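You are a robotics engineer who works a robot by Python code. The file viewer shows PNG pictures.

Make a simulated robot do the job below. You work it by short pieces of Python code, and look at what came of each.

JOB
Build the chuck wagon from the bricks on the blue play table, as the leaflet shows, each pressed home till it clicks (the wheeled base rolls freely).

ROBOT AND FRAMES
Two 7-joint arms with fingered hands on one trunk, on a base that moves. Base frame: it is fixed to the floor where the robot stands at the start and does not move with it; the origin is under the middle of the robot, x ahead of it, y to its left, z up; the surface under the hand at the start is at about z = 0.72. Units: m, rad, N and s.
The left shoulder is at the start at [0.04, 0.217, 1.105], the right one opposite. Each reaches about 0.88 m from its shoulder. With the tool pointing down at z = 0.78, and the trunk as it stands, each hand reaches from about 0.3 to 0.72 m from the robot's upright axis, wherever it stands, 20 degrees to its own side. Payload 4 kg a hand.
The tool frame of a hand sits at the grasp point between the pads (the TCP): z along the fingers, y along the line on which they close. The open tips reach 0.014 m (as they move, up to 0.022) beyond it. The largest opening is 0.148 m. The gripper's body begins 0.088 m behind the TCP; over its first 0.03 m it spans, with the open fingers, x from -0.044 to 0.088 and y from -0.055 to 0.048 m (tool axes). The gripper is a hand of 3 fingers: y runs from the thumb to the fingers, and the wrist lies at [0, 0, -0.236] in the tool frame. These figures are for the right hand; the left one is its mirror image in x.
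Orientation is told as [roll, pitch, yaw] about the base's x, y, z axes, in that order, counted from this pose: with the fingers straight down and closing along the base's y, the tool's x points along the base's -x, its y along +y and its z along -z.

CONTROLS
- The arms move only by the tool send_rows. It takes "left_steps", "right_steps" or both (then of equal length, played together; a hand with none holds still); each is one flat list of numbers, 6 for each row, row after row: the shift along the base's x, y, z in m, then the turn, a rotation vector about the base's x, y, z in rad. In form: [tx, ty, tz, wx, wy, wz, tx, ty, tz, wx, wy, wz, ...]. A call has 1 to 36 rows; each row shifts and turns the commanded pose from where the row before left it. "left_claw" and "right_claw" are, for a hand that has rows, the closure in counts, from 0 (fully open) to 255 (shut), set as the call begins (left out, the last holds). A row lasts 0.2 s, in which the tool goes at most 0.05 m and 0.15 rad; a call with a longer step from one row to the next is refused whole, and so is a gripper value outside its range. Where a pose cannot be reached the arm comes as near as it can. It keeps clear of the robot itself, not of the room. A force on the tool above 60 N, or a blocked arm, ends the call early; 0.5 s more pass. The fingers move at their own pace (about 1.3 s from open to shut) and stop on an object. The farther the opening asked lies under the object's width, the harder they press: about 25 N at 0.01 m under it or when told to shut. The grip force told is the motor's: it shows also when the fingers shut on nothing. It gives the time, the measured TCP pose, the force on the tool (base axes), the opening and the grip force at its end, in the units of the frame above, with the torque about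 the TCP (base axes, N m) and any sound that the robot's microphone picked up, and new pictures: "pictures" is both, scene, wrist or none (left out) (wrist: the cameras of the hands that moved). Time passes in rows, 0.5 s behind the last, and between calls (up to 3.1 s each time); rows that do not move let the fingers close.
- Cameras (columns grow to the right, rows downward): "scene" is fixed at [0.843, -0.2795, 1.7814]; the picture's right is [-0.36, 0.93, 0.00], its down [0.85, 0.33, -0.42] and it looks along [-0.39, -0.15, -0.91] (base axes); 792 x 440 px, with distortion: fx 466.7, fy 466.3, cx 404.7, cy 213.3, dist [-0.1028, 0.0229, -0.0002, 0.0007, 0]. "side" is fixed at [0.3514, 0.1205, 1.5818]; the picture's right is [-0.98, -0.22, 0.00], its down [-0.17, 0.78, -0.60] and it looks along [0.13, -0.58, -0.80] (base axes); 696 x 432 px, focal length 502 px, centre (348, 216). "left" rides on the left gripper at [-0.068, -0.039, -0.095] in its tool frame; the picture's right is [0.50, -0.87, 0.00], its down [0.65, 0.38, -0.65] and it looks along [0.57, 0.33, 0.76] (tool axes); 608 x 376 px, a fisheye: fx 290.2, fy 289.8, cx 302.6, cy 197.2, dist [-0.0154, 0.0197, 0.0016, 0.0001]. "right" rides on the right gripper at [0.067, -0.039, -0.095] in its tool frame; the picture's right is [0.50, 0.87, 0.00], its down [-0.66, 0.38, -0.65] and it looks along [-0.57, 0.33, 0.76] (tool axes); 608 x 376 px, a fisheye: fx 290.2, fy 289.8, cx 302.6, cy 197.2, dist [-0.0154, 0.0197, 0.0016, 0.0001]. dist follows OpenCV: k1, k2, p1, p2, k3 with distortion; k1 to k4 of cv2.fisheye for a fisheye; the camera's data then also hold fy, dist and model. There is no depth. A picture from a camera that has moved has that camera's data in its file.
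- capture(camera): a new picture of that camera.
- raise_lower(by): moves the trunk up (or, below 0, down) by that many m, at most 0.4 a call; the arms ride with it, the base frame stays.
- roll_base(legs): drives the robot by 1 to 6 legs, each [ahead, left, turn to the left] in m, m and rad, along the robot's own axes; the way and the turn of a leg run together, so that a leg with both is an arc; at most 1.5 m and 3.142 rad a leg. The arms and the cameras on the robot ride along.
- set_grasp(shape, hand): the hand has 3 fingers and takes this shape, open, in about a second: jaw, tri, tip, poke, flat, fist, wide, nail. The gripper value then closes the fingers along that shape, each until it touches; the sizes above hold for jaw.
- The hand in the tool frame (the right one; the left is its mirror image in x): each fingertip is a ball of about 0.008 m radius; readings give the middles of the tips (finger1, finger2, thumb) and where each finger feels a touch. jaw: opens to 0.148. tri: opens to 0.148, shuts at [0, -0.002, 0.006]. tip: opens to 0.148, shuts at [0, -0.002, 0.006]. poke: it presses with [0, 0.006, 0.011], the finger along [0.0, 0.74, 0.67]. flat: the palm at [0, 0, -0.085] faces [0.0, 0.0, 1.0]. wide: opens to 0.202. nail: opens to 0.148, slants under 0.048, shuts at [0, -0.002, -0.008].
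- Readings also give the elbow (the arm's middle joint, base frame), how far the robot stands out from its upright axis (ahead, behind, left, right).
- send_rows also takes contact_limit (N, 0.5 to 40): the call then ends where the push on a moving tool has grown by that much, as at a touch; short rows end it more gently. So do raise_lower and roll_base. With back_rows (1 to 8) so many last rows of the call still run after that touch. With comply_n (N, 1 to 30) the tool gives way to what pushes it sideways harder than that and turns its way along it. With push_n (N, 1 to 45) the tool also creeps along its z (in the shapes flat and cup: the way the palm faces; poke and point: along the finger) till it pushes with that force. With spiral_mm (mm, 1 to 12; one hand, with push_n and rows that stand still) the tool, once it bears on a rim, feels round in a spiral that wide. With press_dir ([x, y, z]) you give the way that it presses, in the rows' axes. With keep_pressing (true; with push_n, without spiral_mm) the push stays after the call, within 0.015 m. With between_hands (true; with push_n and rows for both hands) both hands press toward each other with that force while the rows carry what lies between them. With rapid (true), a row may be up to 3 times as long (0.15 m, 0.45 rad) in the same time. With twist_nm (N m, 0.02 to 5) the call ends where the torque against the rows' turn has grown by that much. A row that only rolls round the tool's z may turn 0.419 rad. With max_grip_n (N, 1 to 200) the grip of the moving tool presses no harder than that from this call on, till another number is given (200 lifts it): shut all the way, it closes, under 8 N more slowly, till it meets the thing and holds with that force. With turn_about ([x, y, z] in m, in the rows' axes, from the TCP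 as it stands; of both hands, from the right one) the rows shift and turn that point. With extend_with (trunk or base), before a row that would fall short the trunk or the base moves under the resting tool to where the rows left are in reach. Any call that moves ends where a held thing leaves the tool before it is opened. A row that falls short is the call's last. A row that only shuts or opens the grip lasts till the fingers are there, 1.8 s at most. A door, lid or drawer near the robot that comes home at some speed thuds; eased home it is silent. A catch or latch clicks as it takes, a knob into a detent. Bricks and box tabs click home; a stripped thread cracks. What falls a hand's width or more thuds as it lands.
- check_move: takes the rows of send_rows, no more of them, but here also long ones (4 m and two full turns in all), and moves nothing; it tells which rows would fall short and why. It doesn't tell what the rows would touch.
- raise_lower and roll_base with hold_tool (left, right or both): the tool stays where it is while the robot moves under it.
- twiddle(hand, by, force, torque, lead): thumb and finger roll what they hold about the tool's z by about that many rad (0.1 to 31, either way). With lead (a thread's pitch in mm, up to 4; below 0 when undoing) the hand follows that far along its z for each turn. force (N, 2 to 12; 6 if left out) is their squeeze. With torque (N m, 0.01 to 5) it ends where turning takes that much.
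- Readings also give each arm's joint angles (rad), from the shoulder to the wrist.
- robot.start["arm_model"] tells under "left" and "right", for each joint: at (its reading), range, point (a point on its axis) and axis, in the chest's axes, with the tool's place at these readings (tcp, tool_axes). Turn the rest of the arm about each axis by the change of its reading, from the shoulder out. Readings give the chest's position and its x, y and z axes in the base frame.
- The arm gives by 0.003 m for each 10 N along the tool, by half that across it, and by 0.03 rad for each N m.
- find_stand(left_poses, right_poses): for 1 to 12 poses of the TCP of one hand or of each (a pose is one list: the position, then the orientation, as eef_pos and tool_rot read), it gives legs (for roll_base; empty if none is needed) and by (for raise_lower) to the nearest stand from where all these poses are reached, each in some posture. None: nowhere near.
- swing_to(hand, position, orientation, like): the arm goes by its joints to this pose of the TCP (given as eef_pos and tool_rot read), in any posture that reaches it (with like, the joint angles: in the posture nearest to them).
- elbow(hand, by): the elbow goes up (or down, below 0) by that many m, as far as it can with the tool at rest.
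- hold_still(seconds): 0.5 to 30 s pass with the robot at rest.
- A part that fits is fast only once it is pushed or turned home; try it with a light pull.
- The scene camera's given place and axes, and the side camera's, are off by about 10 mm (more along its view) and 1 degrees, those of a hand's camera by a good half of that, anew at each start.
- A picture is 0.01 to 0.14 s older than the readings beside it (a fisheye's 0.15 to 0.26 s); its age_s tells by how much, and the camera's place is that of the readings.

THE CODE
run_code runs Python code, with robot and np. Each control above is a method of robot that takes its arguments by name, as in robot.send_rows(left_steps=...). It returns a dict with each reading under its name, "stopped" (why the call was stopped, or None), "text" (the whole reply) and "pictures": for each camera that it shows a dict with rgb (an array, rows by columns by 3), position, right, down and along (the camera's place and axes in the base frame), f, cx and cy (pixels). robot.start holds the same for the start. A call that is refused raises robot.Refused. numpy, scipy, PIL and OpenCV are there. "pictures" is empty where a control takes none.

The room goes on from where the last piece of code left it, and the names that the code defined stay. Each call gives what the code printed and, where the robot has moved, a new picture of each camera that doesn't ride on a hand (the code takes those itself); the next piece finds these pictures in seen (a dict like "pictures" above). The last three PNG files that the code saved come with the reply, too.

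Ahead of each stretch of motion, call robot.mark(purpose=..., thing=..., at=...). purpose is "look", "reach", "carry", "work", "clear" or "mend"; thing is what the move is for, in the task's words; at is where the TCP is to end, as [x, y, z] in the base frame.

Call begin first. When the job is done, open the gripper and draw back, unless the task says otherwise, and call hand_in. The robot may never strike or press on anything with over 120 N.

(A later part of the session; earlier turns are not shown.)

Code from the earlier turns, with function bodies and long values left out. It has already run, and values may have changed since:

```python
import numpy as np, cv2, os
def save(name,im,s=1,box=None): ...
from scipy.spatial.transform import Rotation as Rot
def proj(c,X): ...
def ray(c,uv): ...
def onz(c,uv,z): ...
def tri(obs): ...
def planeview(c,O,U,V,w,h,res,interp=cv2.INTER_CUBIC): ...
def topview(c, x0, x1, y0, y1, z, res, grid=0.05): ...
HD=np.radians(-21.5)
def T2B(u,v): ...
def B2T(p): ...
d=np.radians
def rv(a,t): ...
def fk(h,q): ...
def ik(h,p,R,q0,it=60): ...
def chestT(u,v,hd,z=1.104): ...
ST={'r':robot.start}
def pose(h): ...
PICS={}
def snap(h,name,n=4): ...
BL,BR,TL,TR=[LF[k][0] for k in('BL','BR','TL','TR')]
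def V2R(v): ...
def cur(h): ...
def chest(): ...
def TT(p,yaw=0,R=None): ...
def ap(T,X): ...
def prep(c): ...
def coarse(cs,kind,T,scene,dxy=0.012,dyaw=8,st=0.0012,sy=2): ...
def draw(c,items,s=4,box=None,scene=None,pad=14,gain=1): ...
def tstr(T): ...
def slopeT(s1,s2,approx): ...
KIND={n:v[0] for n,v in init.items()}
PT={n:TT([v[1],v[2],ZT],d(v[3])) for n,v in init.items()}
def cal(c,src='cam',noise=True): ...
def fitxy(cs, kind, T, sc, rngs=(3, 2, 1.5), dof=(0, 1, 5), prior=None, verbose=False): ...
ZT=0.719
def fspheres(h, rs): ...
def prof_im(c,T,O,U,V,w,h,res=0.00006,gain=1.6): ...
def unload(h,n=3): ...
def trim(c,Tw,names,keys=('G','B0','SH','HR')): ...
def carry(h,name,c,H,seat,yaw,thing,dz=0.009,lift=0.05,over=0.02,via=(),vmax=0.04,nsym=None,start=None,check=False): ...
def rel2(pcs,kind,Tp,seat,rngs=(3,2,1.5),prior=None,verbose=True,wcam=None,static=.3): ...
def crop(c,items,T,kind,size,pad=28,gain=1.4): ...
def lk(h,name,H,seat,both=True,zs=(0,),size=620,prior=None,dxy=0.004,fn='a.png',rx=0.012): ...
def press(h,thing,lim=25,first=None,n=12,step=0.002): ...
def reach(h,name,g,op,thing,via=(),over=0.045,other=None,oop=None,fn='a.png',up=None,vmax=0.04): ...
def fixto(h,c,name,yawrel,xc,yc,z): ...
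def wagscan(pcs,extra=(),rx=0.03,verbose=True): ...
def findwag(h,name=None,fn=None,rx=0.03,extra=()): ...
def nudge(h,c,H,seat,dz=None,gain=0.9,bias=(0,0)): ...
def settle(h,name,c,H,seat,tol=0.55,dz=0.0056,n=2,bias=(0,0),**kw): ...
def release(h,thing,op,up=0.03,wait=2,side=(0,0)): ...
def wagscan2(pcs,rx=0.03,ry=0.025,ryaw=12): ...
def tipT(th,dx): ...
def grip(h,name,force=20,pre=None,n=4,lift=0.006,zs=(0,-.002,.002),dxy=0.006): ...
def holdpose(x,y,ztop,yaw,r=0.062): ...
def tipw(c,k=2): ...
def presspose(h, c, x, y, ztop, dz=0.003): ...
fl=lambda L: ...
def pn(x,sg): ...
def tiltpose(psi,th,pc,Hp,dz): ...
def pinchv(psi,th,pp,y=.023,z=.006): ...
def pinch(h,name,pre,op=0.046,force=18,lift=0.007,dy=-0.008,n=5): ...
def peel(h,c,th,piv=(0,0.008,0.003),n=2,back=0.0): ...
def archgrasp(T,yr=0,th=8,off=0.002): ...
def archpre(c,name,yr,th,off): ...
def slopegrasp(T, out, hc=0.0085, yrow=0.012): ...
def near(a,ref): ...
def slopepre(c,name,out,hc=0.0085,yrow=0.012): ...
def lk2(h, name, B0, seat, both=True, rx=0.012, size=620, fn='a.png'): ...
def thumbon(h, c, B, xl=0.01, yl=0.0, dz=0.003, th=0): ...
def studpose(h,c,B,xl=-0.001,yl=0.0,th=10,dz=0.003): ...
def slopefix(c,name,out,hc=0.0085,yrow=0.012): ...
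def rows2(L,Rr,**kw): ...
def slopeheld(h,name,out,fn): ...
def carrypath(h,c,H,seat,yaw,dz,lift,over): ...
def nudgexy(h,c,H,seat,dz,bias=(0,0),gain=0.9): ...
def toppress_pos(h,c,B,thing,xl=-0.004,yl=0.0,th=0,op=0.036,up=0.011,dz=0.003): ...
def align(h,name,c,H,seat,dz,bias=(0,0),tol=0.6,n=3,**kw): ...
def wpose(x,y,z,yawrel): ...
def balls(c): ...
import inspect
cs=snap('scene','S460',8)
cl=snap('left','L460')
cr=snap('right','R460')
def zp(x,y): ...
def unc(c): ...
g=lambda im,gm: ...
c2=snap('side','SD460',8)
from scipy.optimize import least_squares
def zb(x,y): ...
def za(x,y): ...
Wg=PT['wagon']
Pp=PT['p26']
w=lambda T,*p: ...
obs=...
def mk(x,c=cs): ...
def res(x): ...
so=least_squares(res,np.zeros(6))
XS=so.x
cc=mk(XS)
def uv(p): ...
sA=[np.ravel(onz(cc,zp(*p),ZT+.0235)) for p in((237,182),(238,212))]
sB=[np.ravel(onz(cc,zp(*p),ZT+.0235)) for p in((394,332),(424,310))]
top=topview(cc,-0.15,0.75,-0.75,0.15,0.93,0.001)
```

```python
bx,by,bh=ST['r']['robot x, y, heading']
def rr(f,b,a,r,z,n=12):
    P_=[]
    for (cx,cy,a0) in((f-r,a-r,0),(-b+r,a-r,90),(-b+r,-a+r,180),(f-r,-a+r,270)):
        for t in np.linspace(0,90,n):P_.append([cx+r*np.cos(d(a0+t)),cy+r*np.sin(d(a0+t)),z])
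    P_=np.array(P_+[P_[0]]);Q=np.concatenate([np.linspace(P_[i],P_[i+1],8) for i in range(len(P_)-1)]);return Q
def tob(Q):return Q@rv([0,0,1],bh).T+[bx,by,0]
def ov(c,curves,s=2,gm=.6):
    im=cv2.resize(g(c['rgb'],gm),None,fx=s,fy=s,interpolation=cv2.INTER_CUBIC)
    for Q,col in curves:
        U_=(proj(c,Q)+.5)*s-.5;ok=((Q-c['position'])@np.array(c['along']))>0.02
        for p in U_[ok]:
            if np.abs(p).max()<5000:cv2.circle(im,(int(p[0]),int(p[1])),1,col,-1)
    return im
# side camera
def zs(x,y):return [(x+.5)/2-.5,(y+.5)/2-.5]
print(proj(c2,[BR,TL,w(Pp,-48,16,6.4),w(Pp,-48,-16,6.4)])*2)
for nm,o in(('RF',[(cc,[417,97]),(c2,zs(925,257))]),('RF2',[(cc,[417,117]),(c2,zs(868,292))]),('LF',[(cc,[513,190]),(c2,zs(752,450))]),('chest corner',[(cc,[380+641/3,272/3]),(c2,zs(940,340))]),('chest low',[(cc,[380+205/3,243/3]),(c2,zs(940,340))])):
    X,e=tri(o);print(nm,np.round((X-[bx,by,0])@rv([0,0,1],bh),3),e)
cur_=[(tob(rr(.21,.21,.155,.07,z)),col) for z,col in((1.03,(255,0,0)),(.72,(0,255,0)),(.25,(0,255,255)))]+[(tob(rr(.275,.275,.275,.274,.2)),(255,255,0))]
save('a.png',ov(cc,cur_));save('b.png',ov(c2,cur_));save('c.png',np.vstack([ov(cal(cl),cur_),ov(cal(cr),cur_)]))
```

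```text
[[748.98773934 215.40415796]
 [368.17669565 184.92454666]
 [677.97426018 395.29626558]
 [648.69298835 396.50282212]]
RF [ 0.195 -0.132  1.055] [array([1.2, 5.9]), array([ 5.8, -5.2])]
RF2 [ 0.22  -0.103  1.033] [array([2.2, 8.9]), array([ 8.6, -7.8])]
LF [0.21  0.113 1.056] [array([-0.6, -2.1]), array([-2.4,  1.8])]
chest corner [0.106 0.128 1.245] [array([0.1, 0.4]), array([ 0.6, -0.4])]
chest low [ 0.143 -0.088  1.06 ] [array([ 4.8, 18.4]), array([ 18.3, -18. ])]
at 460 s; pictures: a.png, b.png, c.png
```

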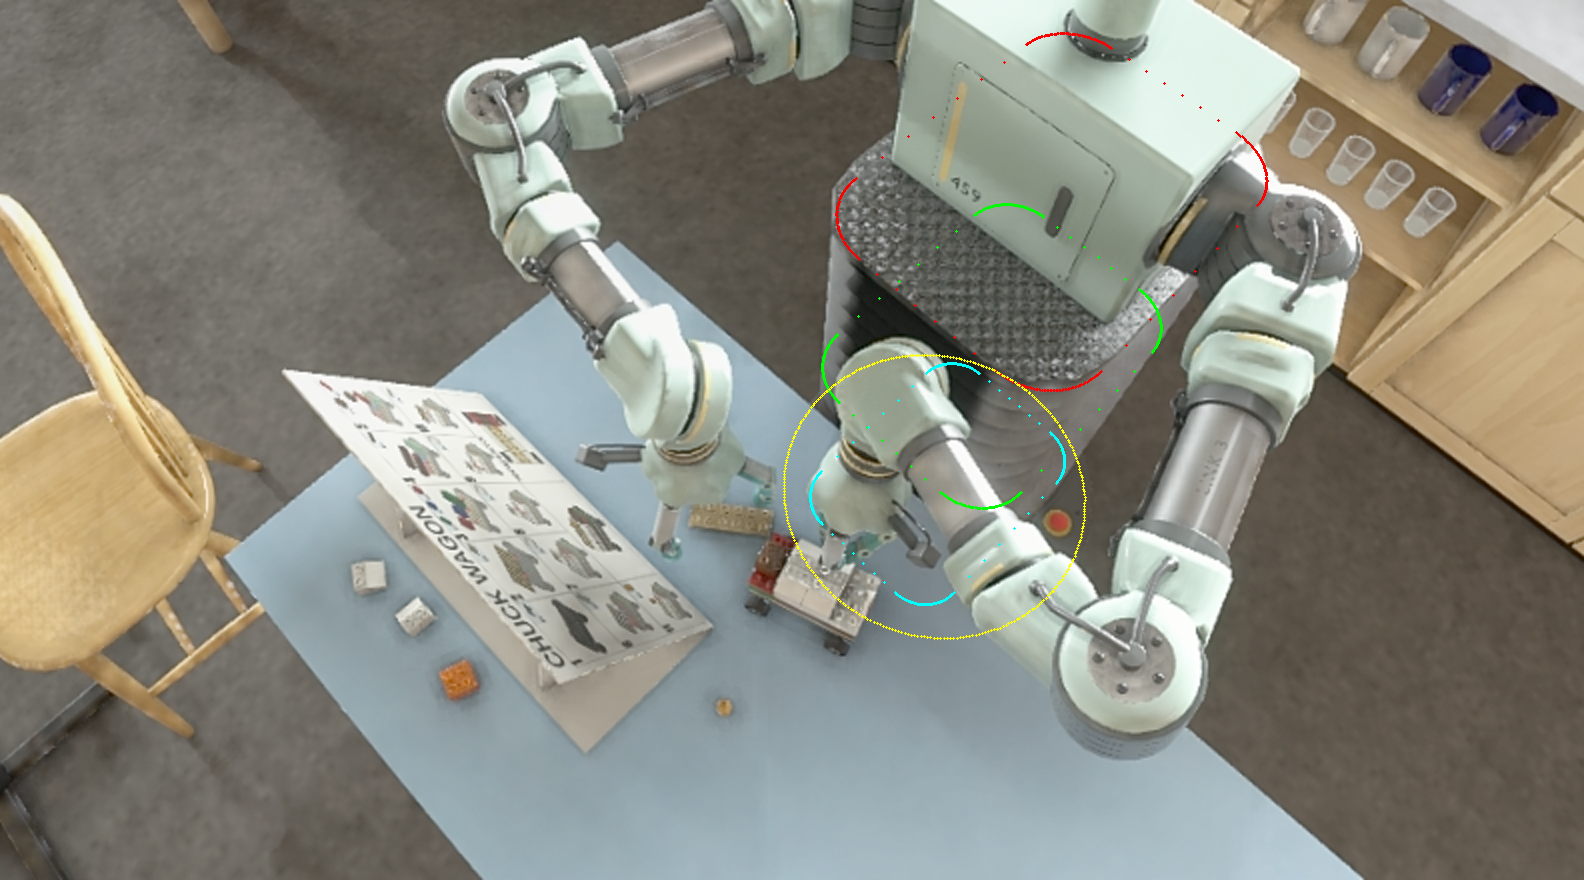

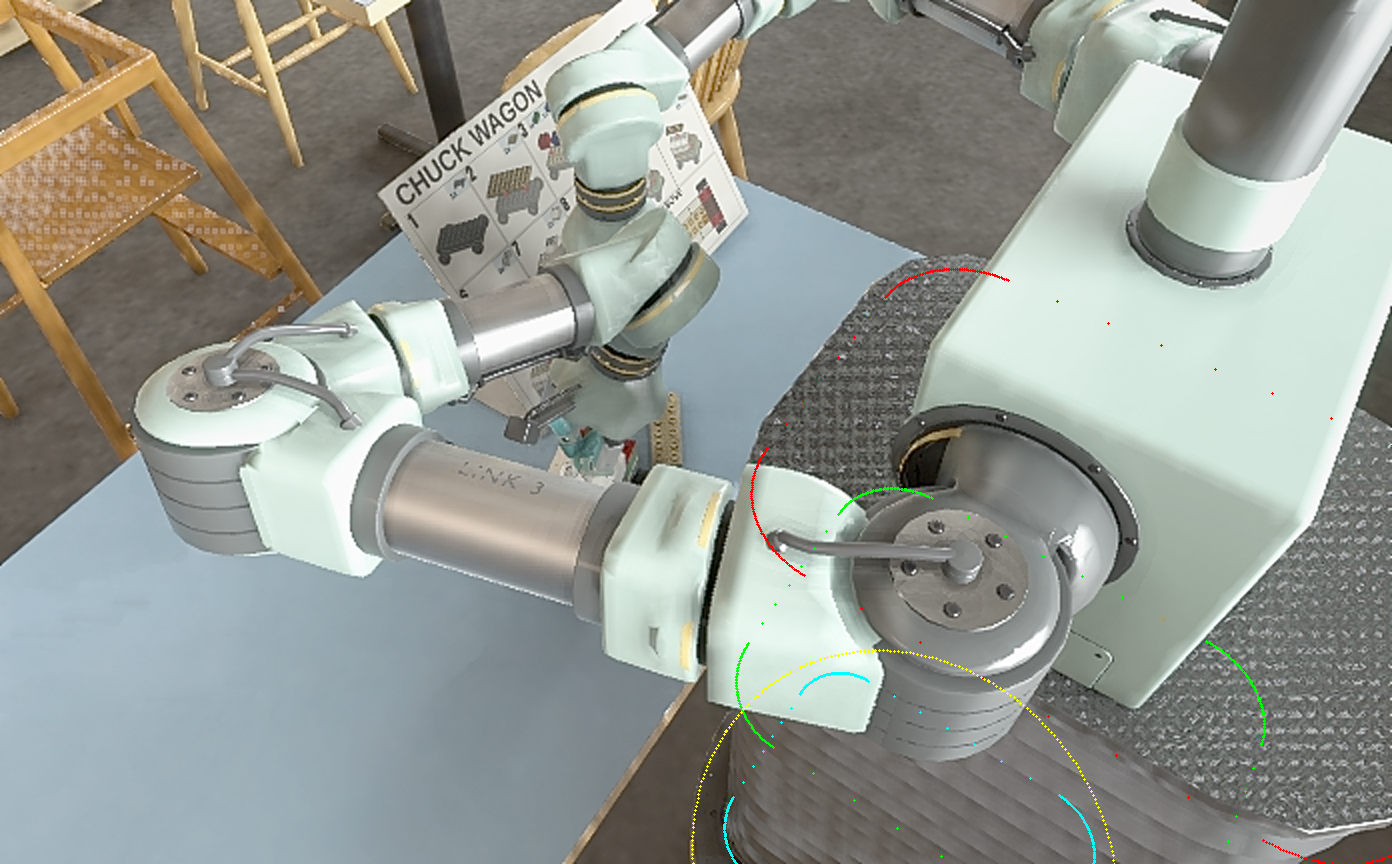

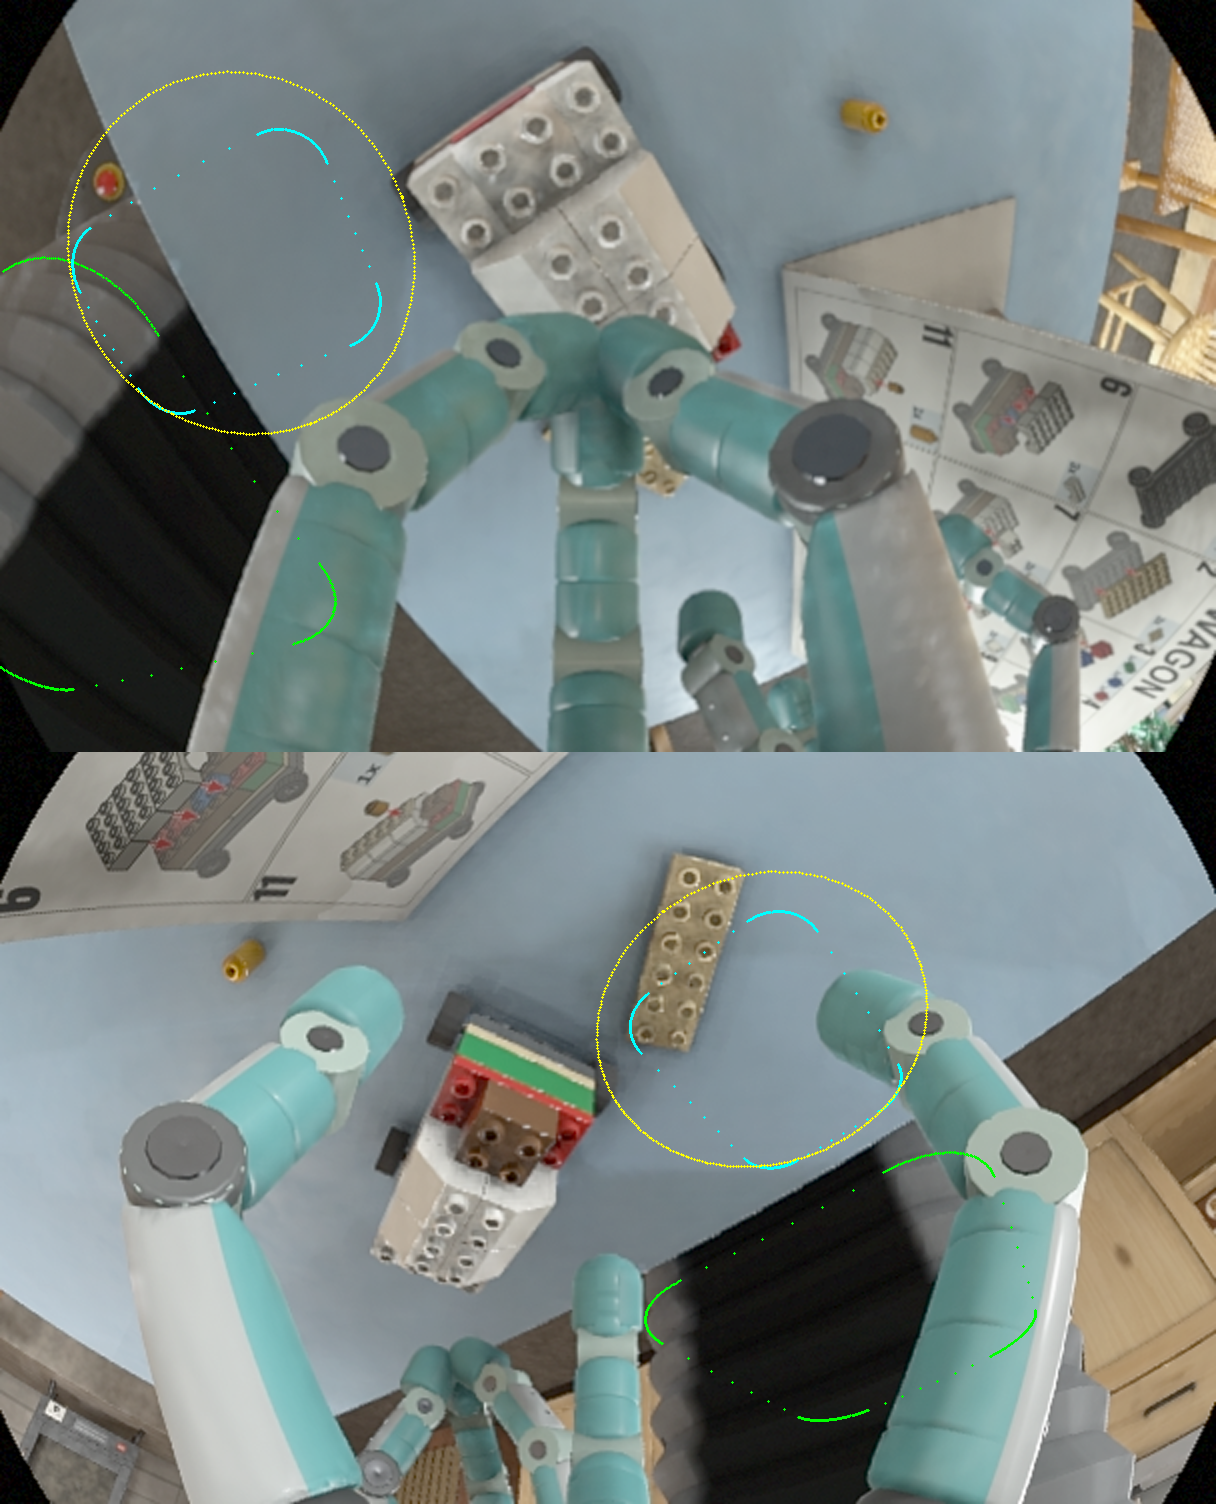

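```python
def armpts(h,q=None,Rc_=None,pc=None):
    if Rc_ is None: Rc_,pc=chest()
    if q is None:q=ST['r'][h+'_joint angles']
    tp,tR,pts,axs=fk(h,q);return Rc_@tp+pc,Rc_@tR,pts@Rc_.T+pc,axs@Rc_.T
def circ(p,a,r,n=40):
    a=a/np.linalg.norm(a);e=np.cross(a,[0.3,.5,.8]);e/=np.linalg.norm(e);f_=np.cross(a,e);t=np.linspace(0,2*np.pi,n)[:,None];return p+r*(np.cos(t)*e+np.sin(t)*f_)
# refit scene camera with the A3 leaflet model
L_=lambda u,v,z:np.r_[T2B(u,v),z]
obs[2]=(L_(.9205,-.19,.977),zb(722,725),1.5);obs[3]=(L_(.9215,-.61,.977),zb(167,102),1.5)
so=least_squares(res,np.zeros(6));print(np.round(so.x[:3]*1e3,1),np.round(np.degrees(so.x[3:]),2),[np.round(proj(mk(so.x),X)[0]-u,1).tolist() for X,u,s in obs])
XS=so.x;cc=mk(XS)
curves=[]
for h in('left','right'):
    tp,tR,pts,axs=armpts(h);print(h,tp-pose(h)[0],np.round(pts,3))
    wc=pts[5]+0;wc=tp-0.236*tR[:,2]
    curves+=[(np.linspace(wc-.06*axs[5],wc+.06*axs[5],13),(255,0,0)),(circ(wc+.05*axs[5],axs[5],.045),(0,255,0)),(circ(wc-.05*axs[5],axs[5],.045),(0,255,255))]
    for s_ in(.06,.11,.16):curves.append((circ(wc-s_*axs[4],axs[4],.04),(255,255,0)))
    curves.append((circ(tp-.16*tR[:,2],tR[:,2],.035),(255,0,255)))
im=ov(cc,curves,4);save('a.png',im[100:1100,900:2400])
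im=ov(c2,curves,4);save('b.png',im[0:900,700:1700])
```

```text
[-14.9 -11.1 -21.5] [1.15 0.61 1.5 ] [[0.0, 1.0], [0.4, -0.3], [-1.1, 1.4], [1.2, -0.3], [0.5, -0.5], [-0.1, -1.2], [0.7, -0.2], [-0.7, -0.7], [0.1, 0.4], [-0.9, 0.8], [-0.5, 2.3], [0.0, 0.6], [0.1, -0.7]]
left [-0.003489    0.00346812  0.00116399] [[ 0.26  -0.156  1.165]
 [ 0.286 -0.091  1.165]
 [ 0.395 -0.092  1.164]
 [ 0.651 -0.123  1.154]
 [ 0.613 -0.206  1.134]
 [ 0.485 -0.342  1.102]
 [ 0.501 -0.343  1.049]]
right [-0.00454754  0.00320468  0.0020265 ] [[ 0.151 -0.428  1.166]
 [ 0.125 -0.493  1.166]
 [ 0.203 -0.57   1.165]
 [ 0.407 -0.727  1.159]
 [ 0.473 -0.663  1.144]
 [ 0.558 -0.496  1.117]
 [ 0.558 -0.496  1.062]]
at 460 s; pictures: a.png, b.png
```

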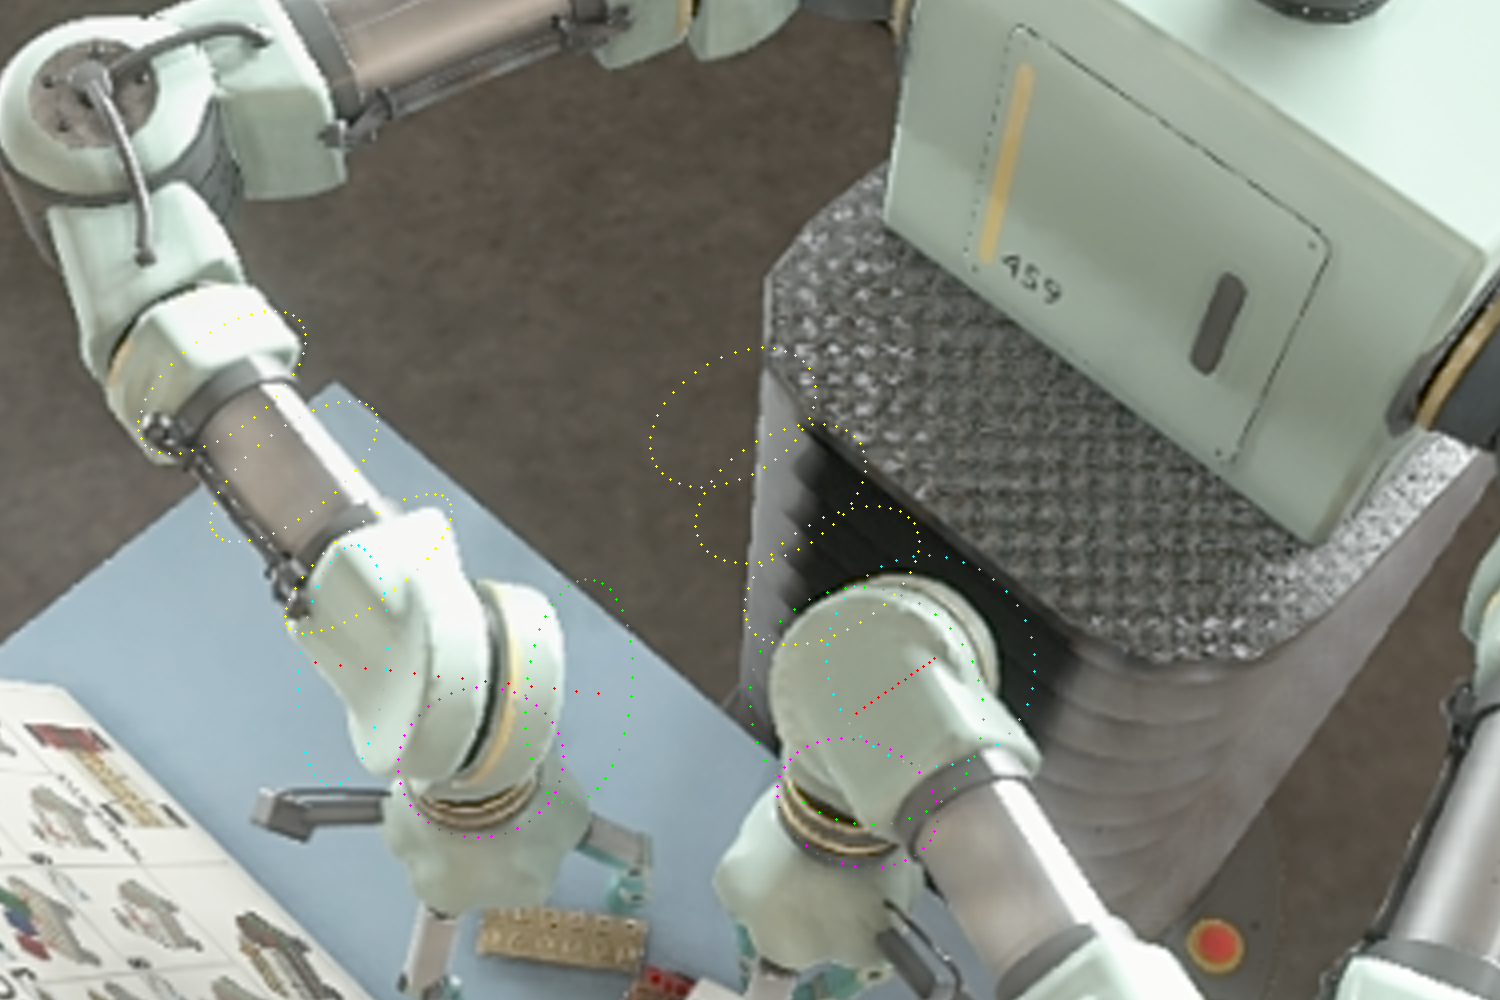

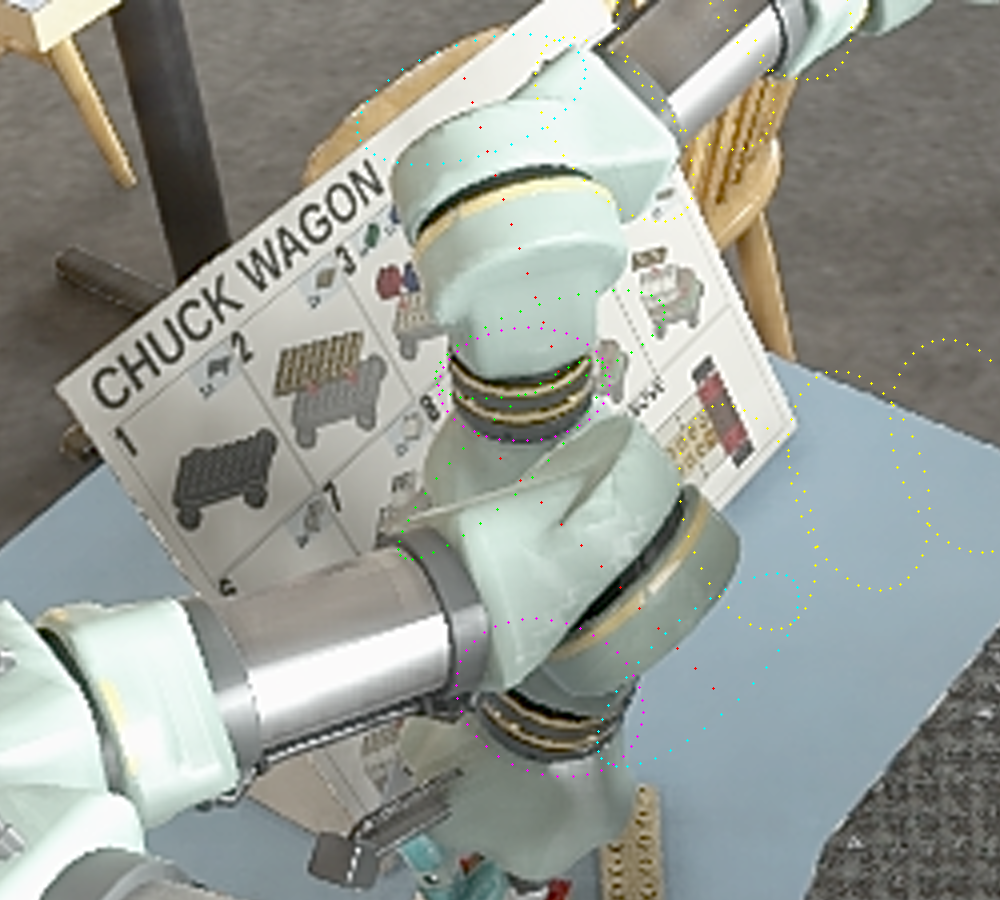

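```python
for n in('se','sf'):
    cp=prep(cc);T=coarse([cp],'slope',PT[n],[],0.006,4,0.001,2);T,inf=fitxy([cp],'slope',T,[],(2,1.5,1.2));PT[n]=T;print(n,tstr(T),uv(T[:3,3]),inf)
print('plate corners',uv(onz(cc,[zb(316,353)],ZT+.002)),uv(onz(cc,[zb(772,866)],ZT+.002)),'struts',uv(onz(cc,[zb(412,435)],ZT+.002)),uv(onz(cc,[zb(690,738)],ZT+.002)))
print('table',uv(onz(cc,[zb(50,472)],ZT)),uv(onz(cc,[[307,121]],ZT)), uv(onz(cc,[[677,439]],ZT)))
RT=rv([0,0,1],HD)
def leafd(X):
    # distance of points to the leaflet, its struts
    Y=np.atleast_2d(X)@RT;e=np.array([.5,0,.866]);o=np.array([.776,0,ZT]);s=np.clip((Y-o)@e,0,.299);Q=o+s[:,None]*e;Q[:,1]=np.clip(Y[:,1],-.612,-.188)
    dd=np.linalg.norm(Y-Q,axis=1)
    for v_ in(-.523,-.272):
        a=np.array([.957,v_,ZT]);b=np.array([.90,v_,.935]);t=np.clip((Y-a)@(b-a)/((b-a)@(b-a)),0,1);dd=np.minimum(dd,np.linalg.norm(Y-a-t[:,None]*(b-a),axis=1)-.006)
    return dd
def handsph(h,p,R,op=.05):
    m=1 if h=='right' else -1;S_=[([0,0,-.236],.05),([0,0,-.19],.035),([0,0,-.16],.032),([0,0,-.115],.052),([m*.067,-.039,-.098],.021),([m*.05,-.029,-.125],.015)]
    k=max(op/.148,.1)
    for tx,ty in((1,.577),(-1,.577),(0,-1.155)):
        S_+=[([tx*.071*k,ty*.071*k,.006],.012),([tx*(.03+.04*k),ty*(.03+.04*k),-.025],.015),([tx*(.05+.015*k),ty*(.05+.015*k),-.05],.016),([tx*.045,ty*.04,-.08],.016)]
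    return np.array([p+R@np.array(a) for a,r in S_]),np.array([r for a,r in S_])
def armsph(tp,tR,pts):
    wc=tp-.236*tR[:,2];el=pts[3];sh=pts[1]
    X=np.r_[np.linspace(wc,el,12)[1:-1],[el],np.linspace(el,sh,8)[1:]];r=np.r_[[.042]*5,[.05]*5,.075,[.06]*7];return X,r
def bodyd(X,Rc_,pc):
    Y=(X-pc)@Rc_
    def box(c,hs):return np.linalg.norm(np.maximum(np.abs(Y-c)-hs,0),axis=1)
    return np.minimum(box([0,0,-.02],np.array([.105,.135,.10])),box([0,0,-.62],np.array([.14,.085,.5]))-.07)
def solve(h,v,Rc_,pc,q0):
    q,e=ik(h,Rc_.T@(v[:3]-pc),Rc_.T@V2R(v),q0);tp,tR,pts,axs=armpts(h,q,Rc_,pc);X,r=armsph(tp,tR,pts)
    return q,e,pts[3],(leafd(X)-r).min(),(bodyd(X,Rc_,pc)-r)[:13].min()
def follow(h,vs,Rc_,pc,q0):
    q=q0
    for a,b in zip(vs[:-1],vs[1:]):
        for t in np.linspace(0,1,6)[1:]:o=solve(h,a+(b-a)*t,Rc_,pc,q);q=o[0]
    return o
gf=slopegrasp(PT['sf'],True);ge=slopegrasp(PT['se'],True);print(np.round(gf,3),np.round(ge,3))
for g_ in(gf,ge):
    X,r=handsph('right',g_[:3],V2R(g_));print(np.round((leafd(X)-r)*1e3))
qR=np.array(ST['r']['right_joint angles']);qL=np.array(ST['r']['left_joint angles']);Rn,pn_=chest()
def ride(v,Rc_,pc,th):
    v=v.copy();v[:3]=Rc_@Rn.T@(v[:3]-pn_)+pc;v[3]+=d(th);v[4:]=0;return v
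for th in(45,55,65,75,90):
    u0=.485-.022-(.14*np.cos(d(th))+.085*np.sin(d(th))+.07)
    for v0 in(-.33,-.40):
        for z in(1.2,1.26,1.33):
            Rc_,pc=chestT(u0,v0,HD+d(th),z);s0=ride(cur('right'),Rc_,pc,th);out=[]
            for g_ in(gf,ge):
                o=follow('right',[s0,g_+[0,0,.25,0,0,0],g_],Rc_,pc,qR);out.append('e%.3f dist %.3f cl %.3f elz %.2f'%(o[1],np.linalg.norm(g_[:3]+[0,0,.236]-(pc+Rc_@[.036,-.214,0])),o[3],o[2][2]))
            hl=holdpose(-.048,0,.0829,d(86+90+0));o=follow('left',[ride(cur('left'),Rc_,pc,th),hl],Rc_,pc,qL)
            print(th,round(u0,3),v0,z,out,'L e%.3f body %.3f'%(o[1],o[4]))
```

```text
se [ 755.4 -845.5  719. ] yaw 127.8 tilt [0. 0.] [ 1.013 -0.51 ] {'n': 79, 'tot': 82, 'med': 0.29, 'sd': array([0.32, 0.3 , 1.31])}
sf [ 772.3 -773.3  719. ] yaw -110.2 tilt [0. 0.] [ 1.002 -0.436] {'n': 86, 'tot': 86, 'med': 0.17, 'sd': array([0.29, 0.23, 0.95])}
plate corners [ 0.966 -0.606] [ 0.96  -0.187] struts [ 0.954 -0.522] [ 0.948 -0.271]
table [ 1.127 -0.66 ] [ 0.506 -0.667] [0.486 0.495]
[ 0.771 -0.777  0.753 -0.352  0.     0.   ] [ 0.753 -0.842  0.753  3.802  0.     0.   ]
[ 27.  49.  67.  58.  17.  43.  82.  87.  90.  84. 104. 127. 143. 135.
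  57.  47.  47.  60.]
[ 34.  56.  63.  32.  99.  96.  68.  94. 112. 106.  41.  53.  64.  62.
  27.  26.  29.  34.]
45 0.234 -0.33 1.2 ['e0.000 dist 0.626 cl -0.000 elz 1.10', 'e0.000 dist 0.634 cl 0.006 elz 1.12'] L e0.116 body -0.011
45 0.234 -0.33 1.26 ['e0.003 dist 0.648 cl 0.001 elz 1.11', 'e0.021 dist 0.657 cl 0.005 elz 1.14'] L e0.143 body -0.029
45 0.234 -0.33 1.33 ['e0.046 dist 0.681 cl -0.004 elz 1.14', 'e0.056 dist 0.689 cl 0.001 elz 1.17'] L e0.117 body -0.052
45 0.234 -0.4 1.2 ['e0.000 dist 0.631 cl -0.002 elz 1.09', 'e0.000 dist 0.632 cl 0.007 elz 1.12'] L e0.036 body -0.005
45 0.234 -0.4 1.26 ['e0.010 dist 0.653 cl -0.003 elz 1.10', 'e0.013 dist 0.655 cl -0.001 elz 1.10'] L e0.071 body -0.022
45 0.234 -0.4 1.33 ['e0.046 dist 0.685 cl -0.003 elz 1.17', 'e0.049 dist 0.687 cl 0.001 elz 1.17'] L e0.093 body -0.040
55 0.243 -0.33 1.2 ['e0.000 dist 0.600 cl 0.011 elz 1.14', 'e0.000 dist 0.612 cl 0.018 elz 1.16'] L e0.209 body -0.021
55 0.243 -0.33 1.26 ['e0.000 dist 0.623 cl 0.013 elz 1.15', 'e0.000 dist 0.636 cl 0.017 elz 1.15'] L e0.233 body -0.039
55 0.243 -0.33 1.33 ['e0.017 dist 0.657 cl 0.003 elz 1.13', 'e0.045 dist 0.668 cl 0.009 elz 1.18'] L e0.196 body -0.064
55 0.243 -0.4 1.2 ['e0.000 dist 0.601 cl 0.009 elz 1.12', 'e0.000 dist 0.606 cl 0.018 elz 1.15'] L e0.153 body -0.011
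55 0.243 -0.4 1.26 ['e0.000 dist 0.625 cl 0.011 elz 1.14', 'e0.000 dist 0.630 cl 0.018 elz 1.16'] L e0.182 body -0.029
55 0.243 -0.4 1.33 ['e0.019 dist 0.658 cl 0.002 elz 1.13', 'e0.022 dist 0.663 cl 0.011 elz 1.17'] L e0.170 body -0.052
65 0.257 -0.33 1.2 ['e0.000 dist 0.577 cl 0.020 elz 1.18', 'e0.002 dist 0.594 cl -0.012 elz 1.05'] L e0.275 body -0.034
65 0.257 -0.33 1.26 ['e0.000 dist 0.602 cl 0.024 elz 1.20', 'e0.000 dist 0.618 cl 0.025 elz 1.19'] L e0.312 body -0.053
65 0.257 -0.33 1.33 ['e0.000 dist 0.637 cl 0.018 elz 1.18', 'e0.016 dist 0.652 cl 0.010 elz 1.13'] L e0.361 body -0.072
65 0.257 -0.4 1.2 ['e0.000 dist 0.575 cl 0.020 elz 1.17', 'e0.000 dist 0.584 cl 0.024 elz 1.18'] L e0.230 body -0.021
65 0.257 -0.4 1.26 ['e0.000 dist 0.600 cl 0.022 elz 1.19', 'e0.000 dist 0.608 cl 0.027 elz 1.20'] L e0.292 body -0.042
65 0.257 -0.4 1.33 ['e0.000 dist 0.634 cl 0.018 elz 1.18', 'e0.000 dist 0.642 cl 0.019 elz 1.16'] L e0.217 body -0.065
75 0.275 -0.33 1.2 ['e0.000 dist 0.560 cl -0.002 elz 1.09', 'e0.000 dist 0.582 cl -0.002 elz 1.09'] L e0.318 body -0.046
75 0.275 -0.33 1.26 ['e0.000 dist 0.586 cl 0.001 elz 1.10', 'e0.000 dist 0.606 cl 0.007 elz 1.12'] L e0.328 body -0.065
75 0.275 -0.33 1.33 ['e0.000 dist 0.621 cl 0.003 elz 1.11', 'e0.010 dist 0.641 cl 0.010 elz 1.13'] L e0.375 body -0.087
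75 0.275 -0.4 1.2 ['e0.006 dist 0.553 cl 0.010 elz 1.11', 'e0.000 dist 0.566 cl 0.000 elz 1.09'] L e0.285 body -0.035
75 0.275 -0.4 1.26 ['e0.000 dist 0.578 cl 0.029 elz 1.22', 'e0.000 dist 0.591 cl 0.002 elz 1.10'] L e0.321 body -0.053
75 0.275 -0.4 1.33 ['e0.000 dist 0.614 cl 0.027 elz 1.22', 'e0.000 dist 0.627 cl 0.005 elz 1.11'] L e0.370 body -0.073
90 0.308 -0.33 1.2 ['e0.000 dist 0.546 cl -0.005 elz 1.08', 'e0.000 dist 0.574 cl 0.002 elz 1.10'] L e0.359 body -0.065
90 0.308 -0.33 1.26 ['e0.000 dist 0.572 cl 0.009 elz 1.13', 'e0.000 dist 0.599 cl 0.018 elz 1.16'] L e0.362 body -0.087
90 0.308 -0.33 1.33 ['e0.000 dist 0.608 cl 0.014 elz 1.16', 'e0.000 dist 0.634 cl 0.017 elz 1.15'] L e0.374 body -0.108
90 0.308 -0.4 1.2 ['e0.000 dist 0.531 cl -0.002 elz 1.08', 'e0.000 dist 0.551 cl -0.001 elz 1.08'] L e0.333 body -0.051
90 0.308 -0.4 1.26 ['e0.000 dist 0.557 cl 0.012 elz 1.13', 'e0.000 dist 0.577 cl 0.011 elz 1.13'] L e0.340 body -0.072
90 0.308 -0.4 1.33 ['e0.000 dist 0.595 cl 0.013 elz 1.15', 'e0.000 dist 0.613 cl 0.018 elz 1.16'] L e0.361 body -0.097
at 460 s; pictures: none, as the robot has not moved
```

```python
h2=lambda x,y:[[(x+.5)/2-.5,(y+.5)/2-.5]]
for nm,p,z in(('leg1',(258,467),0),('leg2',(188,733),0),('otherleg',(222,48),0),('backtop',(8,200),.88),('back-seat',(200,540),.45),('seat front',(50,668),.45),('seat back',(100,395),.45),('floor top',(400,0),0),('floor top2',(800,0),0),('floor left',(0,100),0),('cabinet',(1363,392),0),('cabinet2',(1583,556),0),('cab3',(1150,0),.5)):
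    print(nm,uv(onz(cc,h2(*p),z)))
def tabview(c,z,u0=-.8,u1=1.9,v0=-2.0,v1=.6,res=.003):
    im=planeview(c,L_(u1,v1,z),-RT[:,1],-RT[:,0],v1-v0,u1-u0,res).copy()
    a,b=np.meshgrid(np.arange(im.shape[1])*res,np.arange(im.shape[0])*res);X=L_(u1,v1,z)-a[...,None]*RT[:,1]-b[...,None]*RT[:,0]
    X=X-c['position'];X/=np.linalg.norm(X,axis=2)[...,None];im[(X@np.array(c['along']))<(.55 if c.get('model')!='fisheye' else .3)]=0;im=g(im,.65)
    P2=lambda u,v:(int((v1-v)/res),int((u1-u)/res))
    for u in np.arange(-.8,1.9,.2):
        cv2.putText(im,'%.1f'%u,(2,P2(u,0)[1]+4),0,.4,(255,255,0),1)
        for v in np.arange(-2,.6,.2):cv2.drawMarker(im,P2(u,v),(255,255,0),cv2.MARKER_CROSS,5,1)
    for v in np.arange(-2,.6,.2):cv2.putText(im,'%.1f'%v,(P2(0,v)[0]-12,12),0,.4,(255,255,0),1)
    cv2.rectangle(im,P2(1.127,.6),P2(.487,-.665),(0,255,0),1);return im
save('a.png',tabview(cc,0));save('b.png',tabview(c2,0))
ks=[k for k,v in PICS.items() if v.get('hand') in('left','right')]
print(len(ks),[(k,np.round(B2T(PICS[k]['position']),2).tolist(),round(PICS[k]['position'][2],2),np.round(np.array(PICS[k]['along'])@RT,1).tolist()) for k in ks[:8]])
save('c.png',np.vstack([np.hstack([g(PICS[k]['rgb'],.7) for k in kk]) for kk in(('R0','R1'),('R2','R3'),('L1','L2'))]))
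```

```text
leg1 [ 1.145 -1.257]
leg2 [ 1.539 -0.89 ]
otherleg [ 0.581 -2.416]
backtop [ 1.057 -1.165]
back-seat [ 1.206 -0.889]
seat front [ 1.476 -0.88 ]
seat back [ 1.203 -1.233]
floor top [ 0.138 -2.204]
floor top2 [-0.626 -1.417]
floor left [ 1.11  -2.718]
cabinet [-0.664  0.305]
cabinet2 [-0.678  0.869]
cab3 [-0.711 -0.529]
264 [('L1', [0.82, -0.25], np.float64(1.14), [-0.6, 0.3, -0.8]), ('R1', [0.54, -0.71], np.float64(1.12), [0.6, 0.3, -0.8]), ('L2', [0.56, 0.13], np.float64(0.97), [0.3, -0.6, -0.8]), ('R2', [0.62, -0.48], np.float64(0.99), [0.8, 0.4, -0.5]), ('R3', [0.57, -0.62], np.float64(0.91), [0.2, 0.6, -0.8]), ('R0', [0.45, -0.37], np.float64(1.12), [0.4, 0.5, -0.8]), ('R4', [0.56, -0.61], np.float64(0.83), [0.2, 0.6, -0.8]), ('R5', [0.57, -0.61], np.float64(0.83), [0.2, 0.6, -0.8])]
at 460 s; pictures: a.png, b.png, c.png
```

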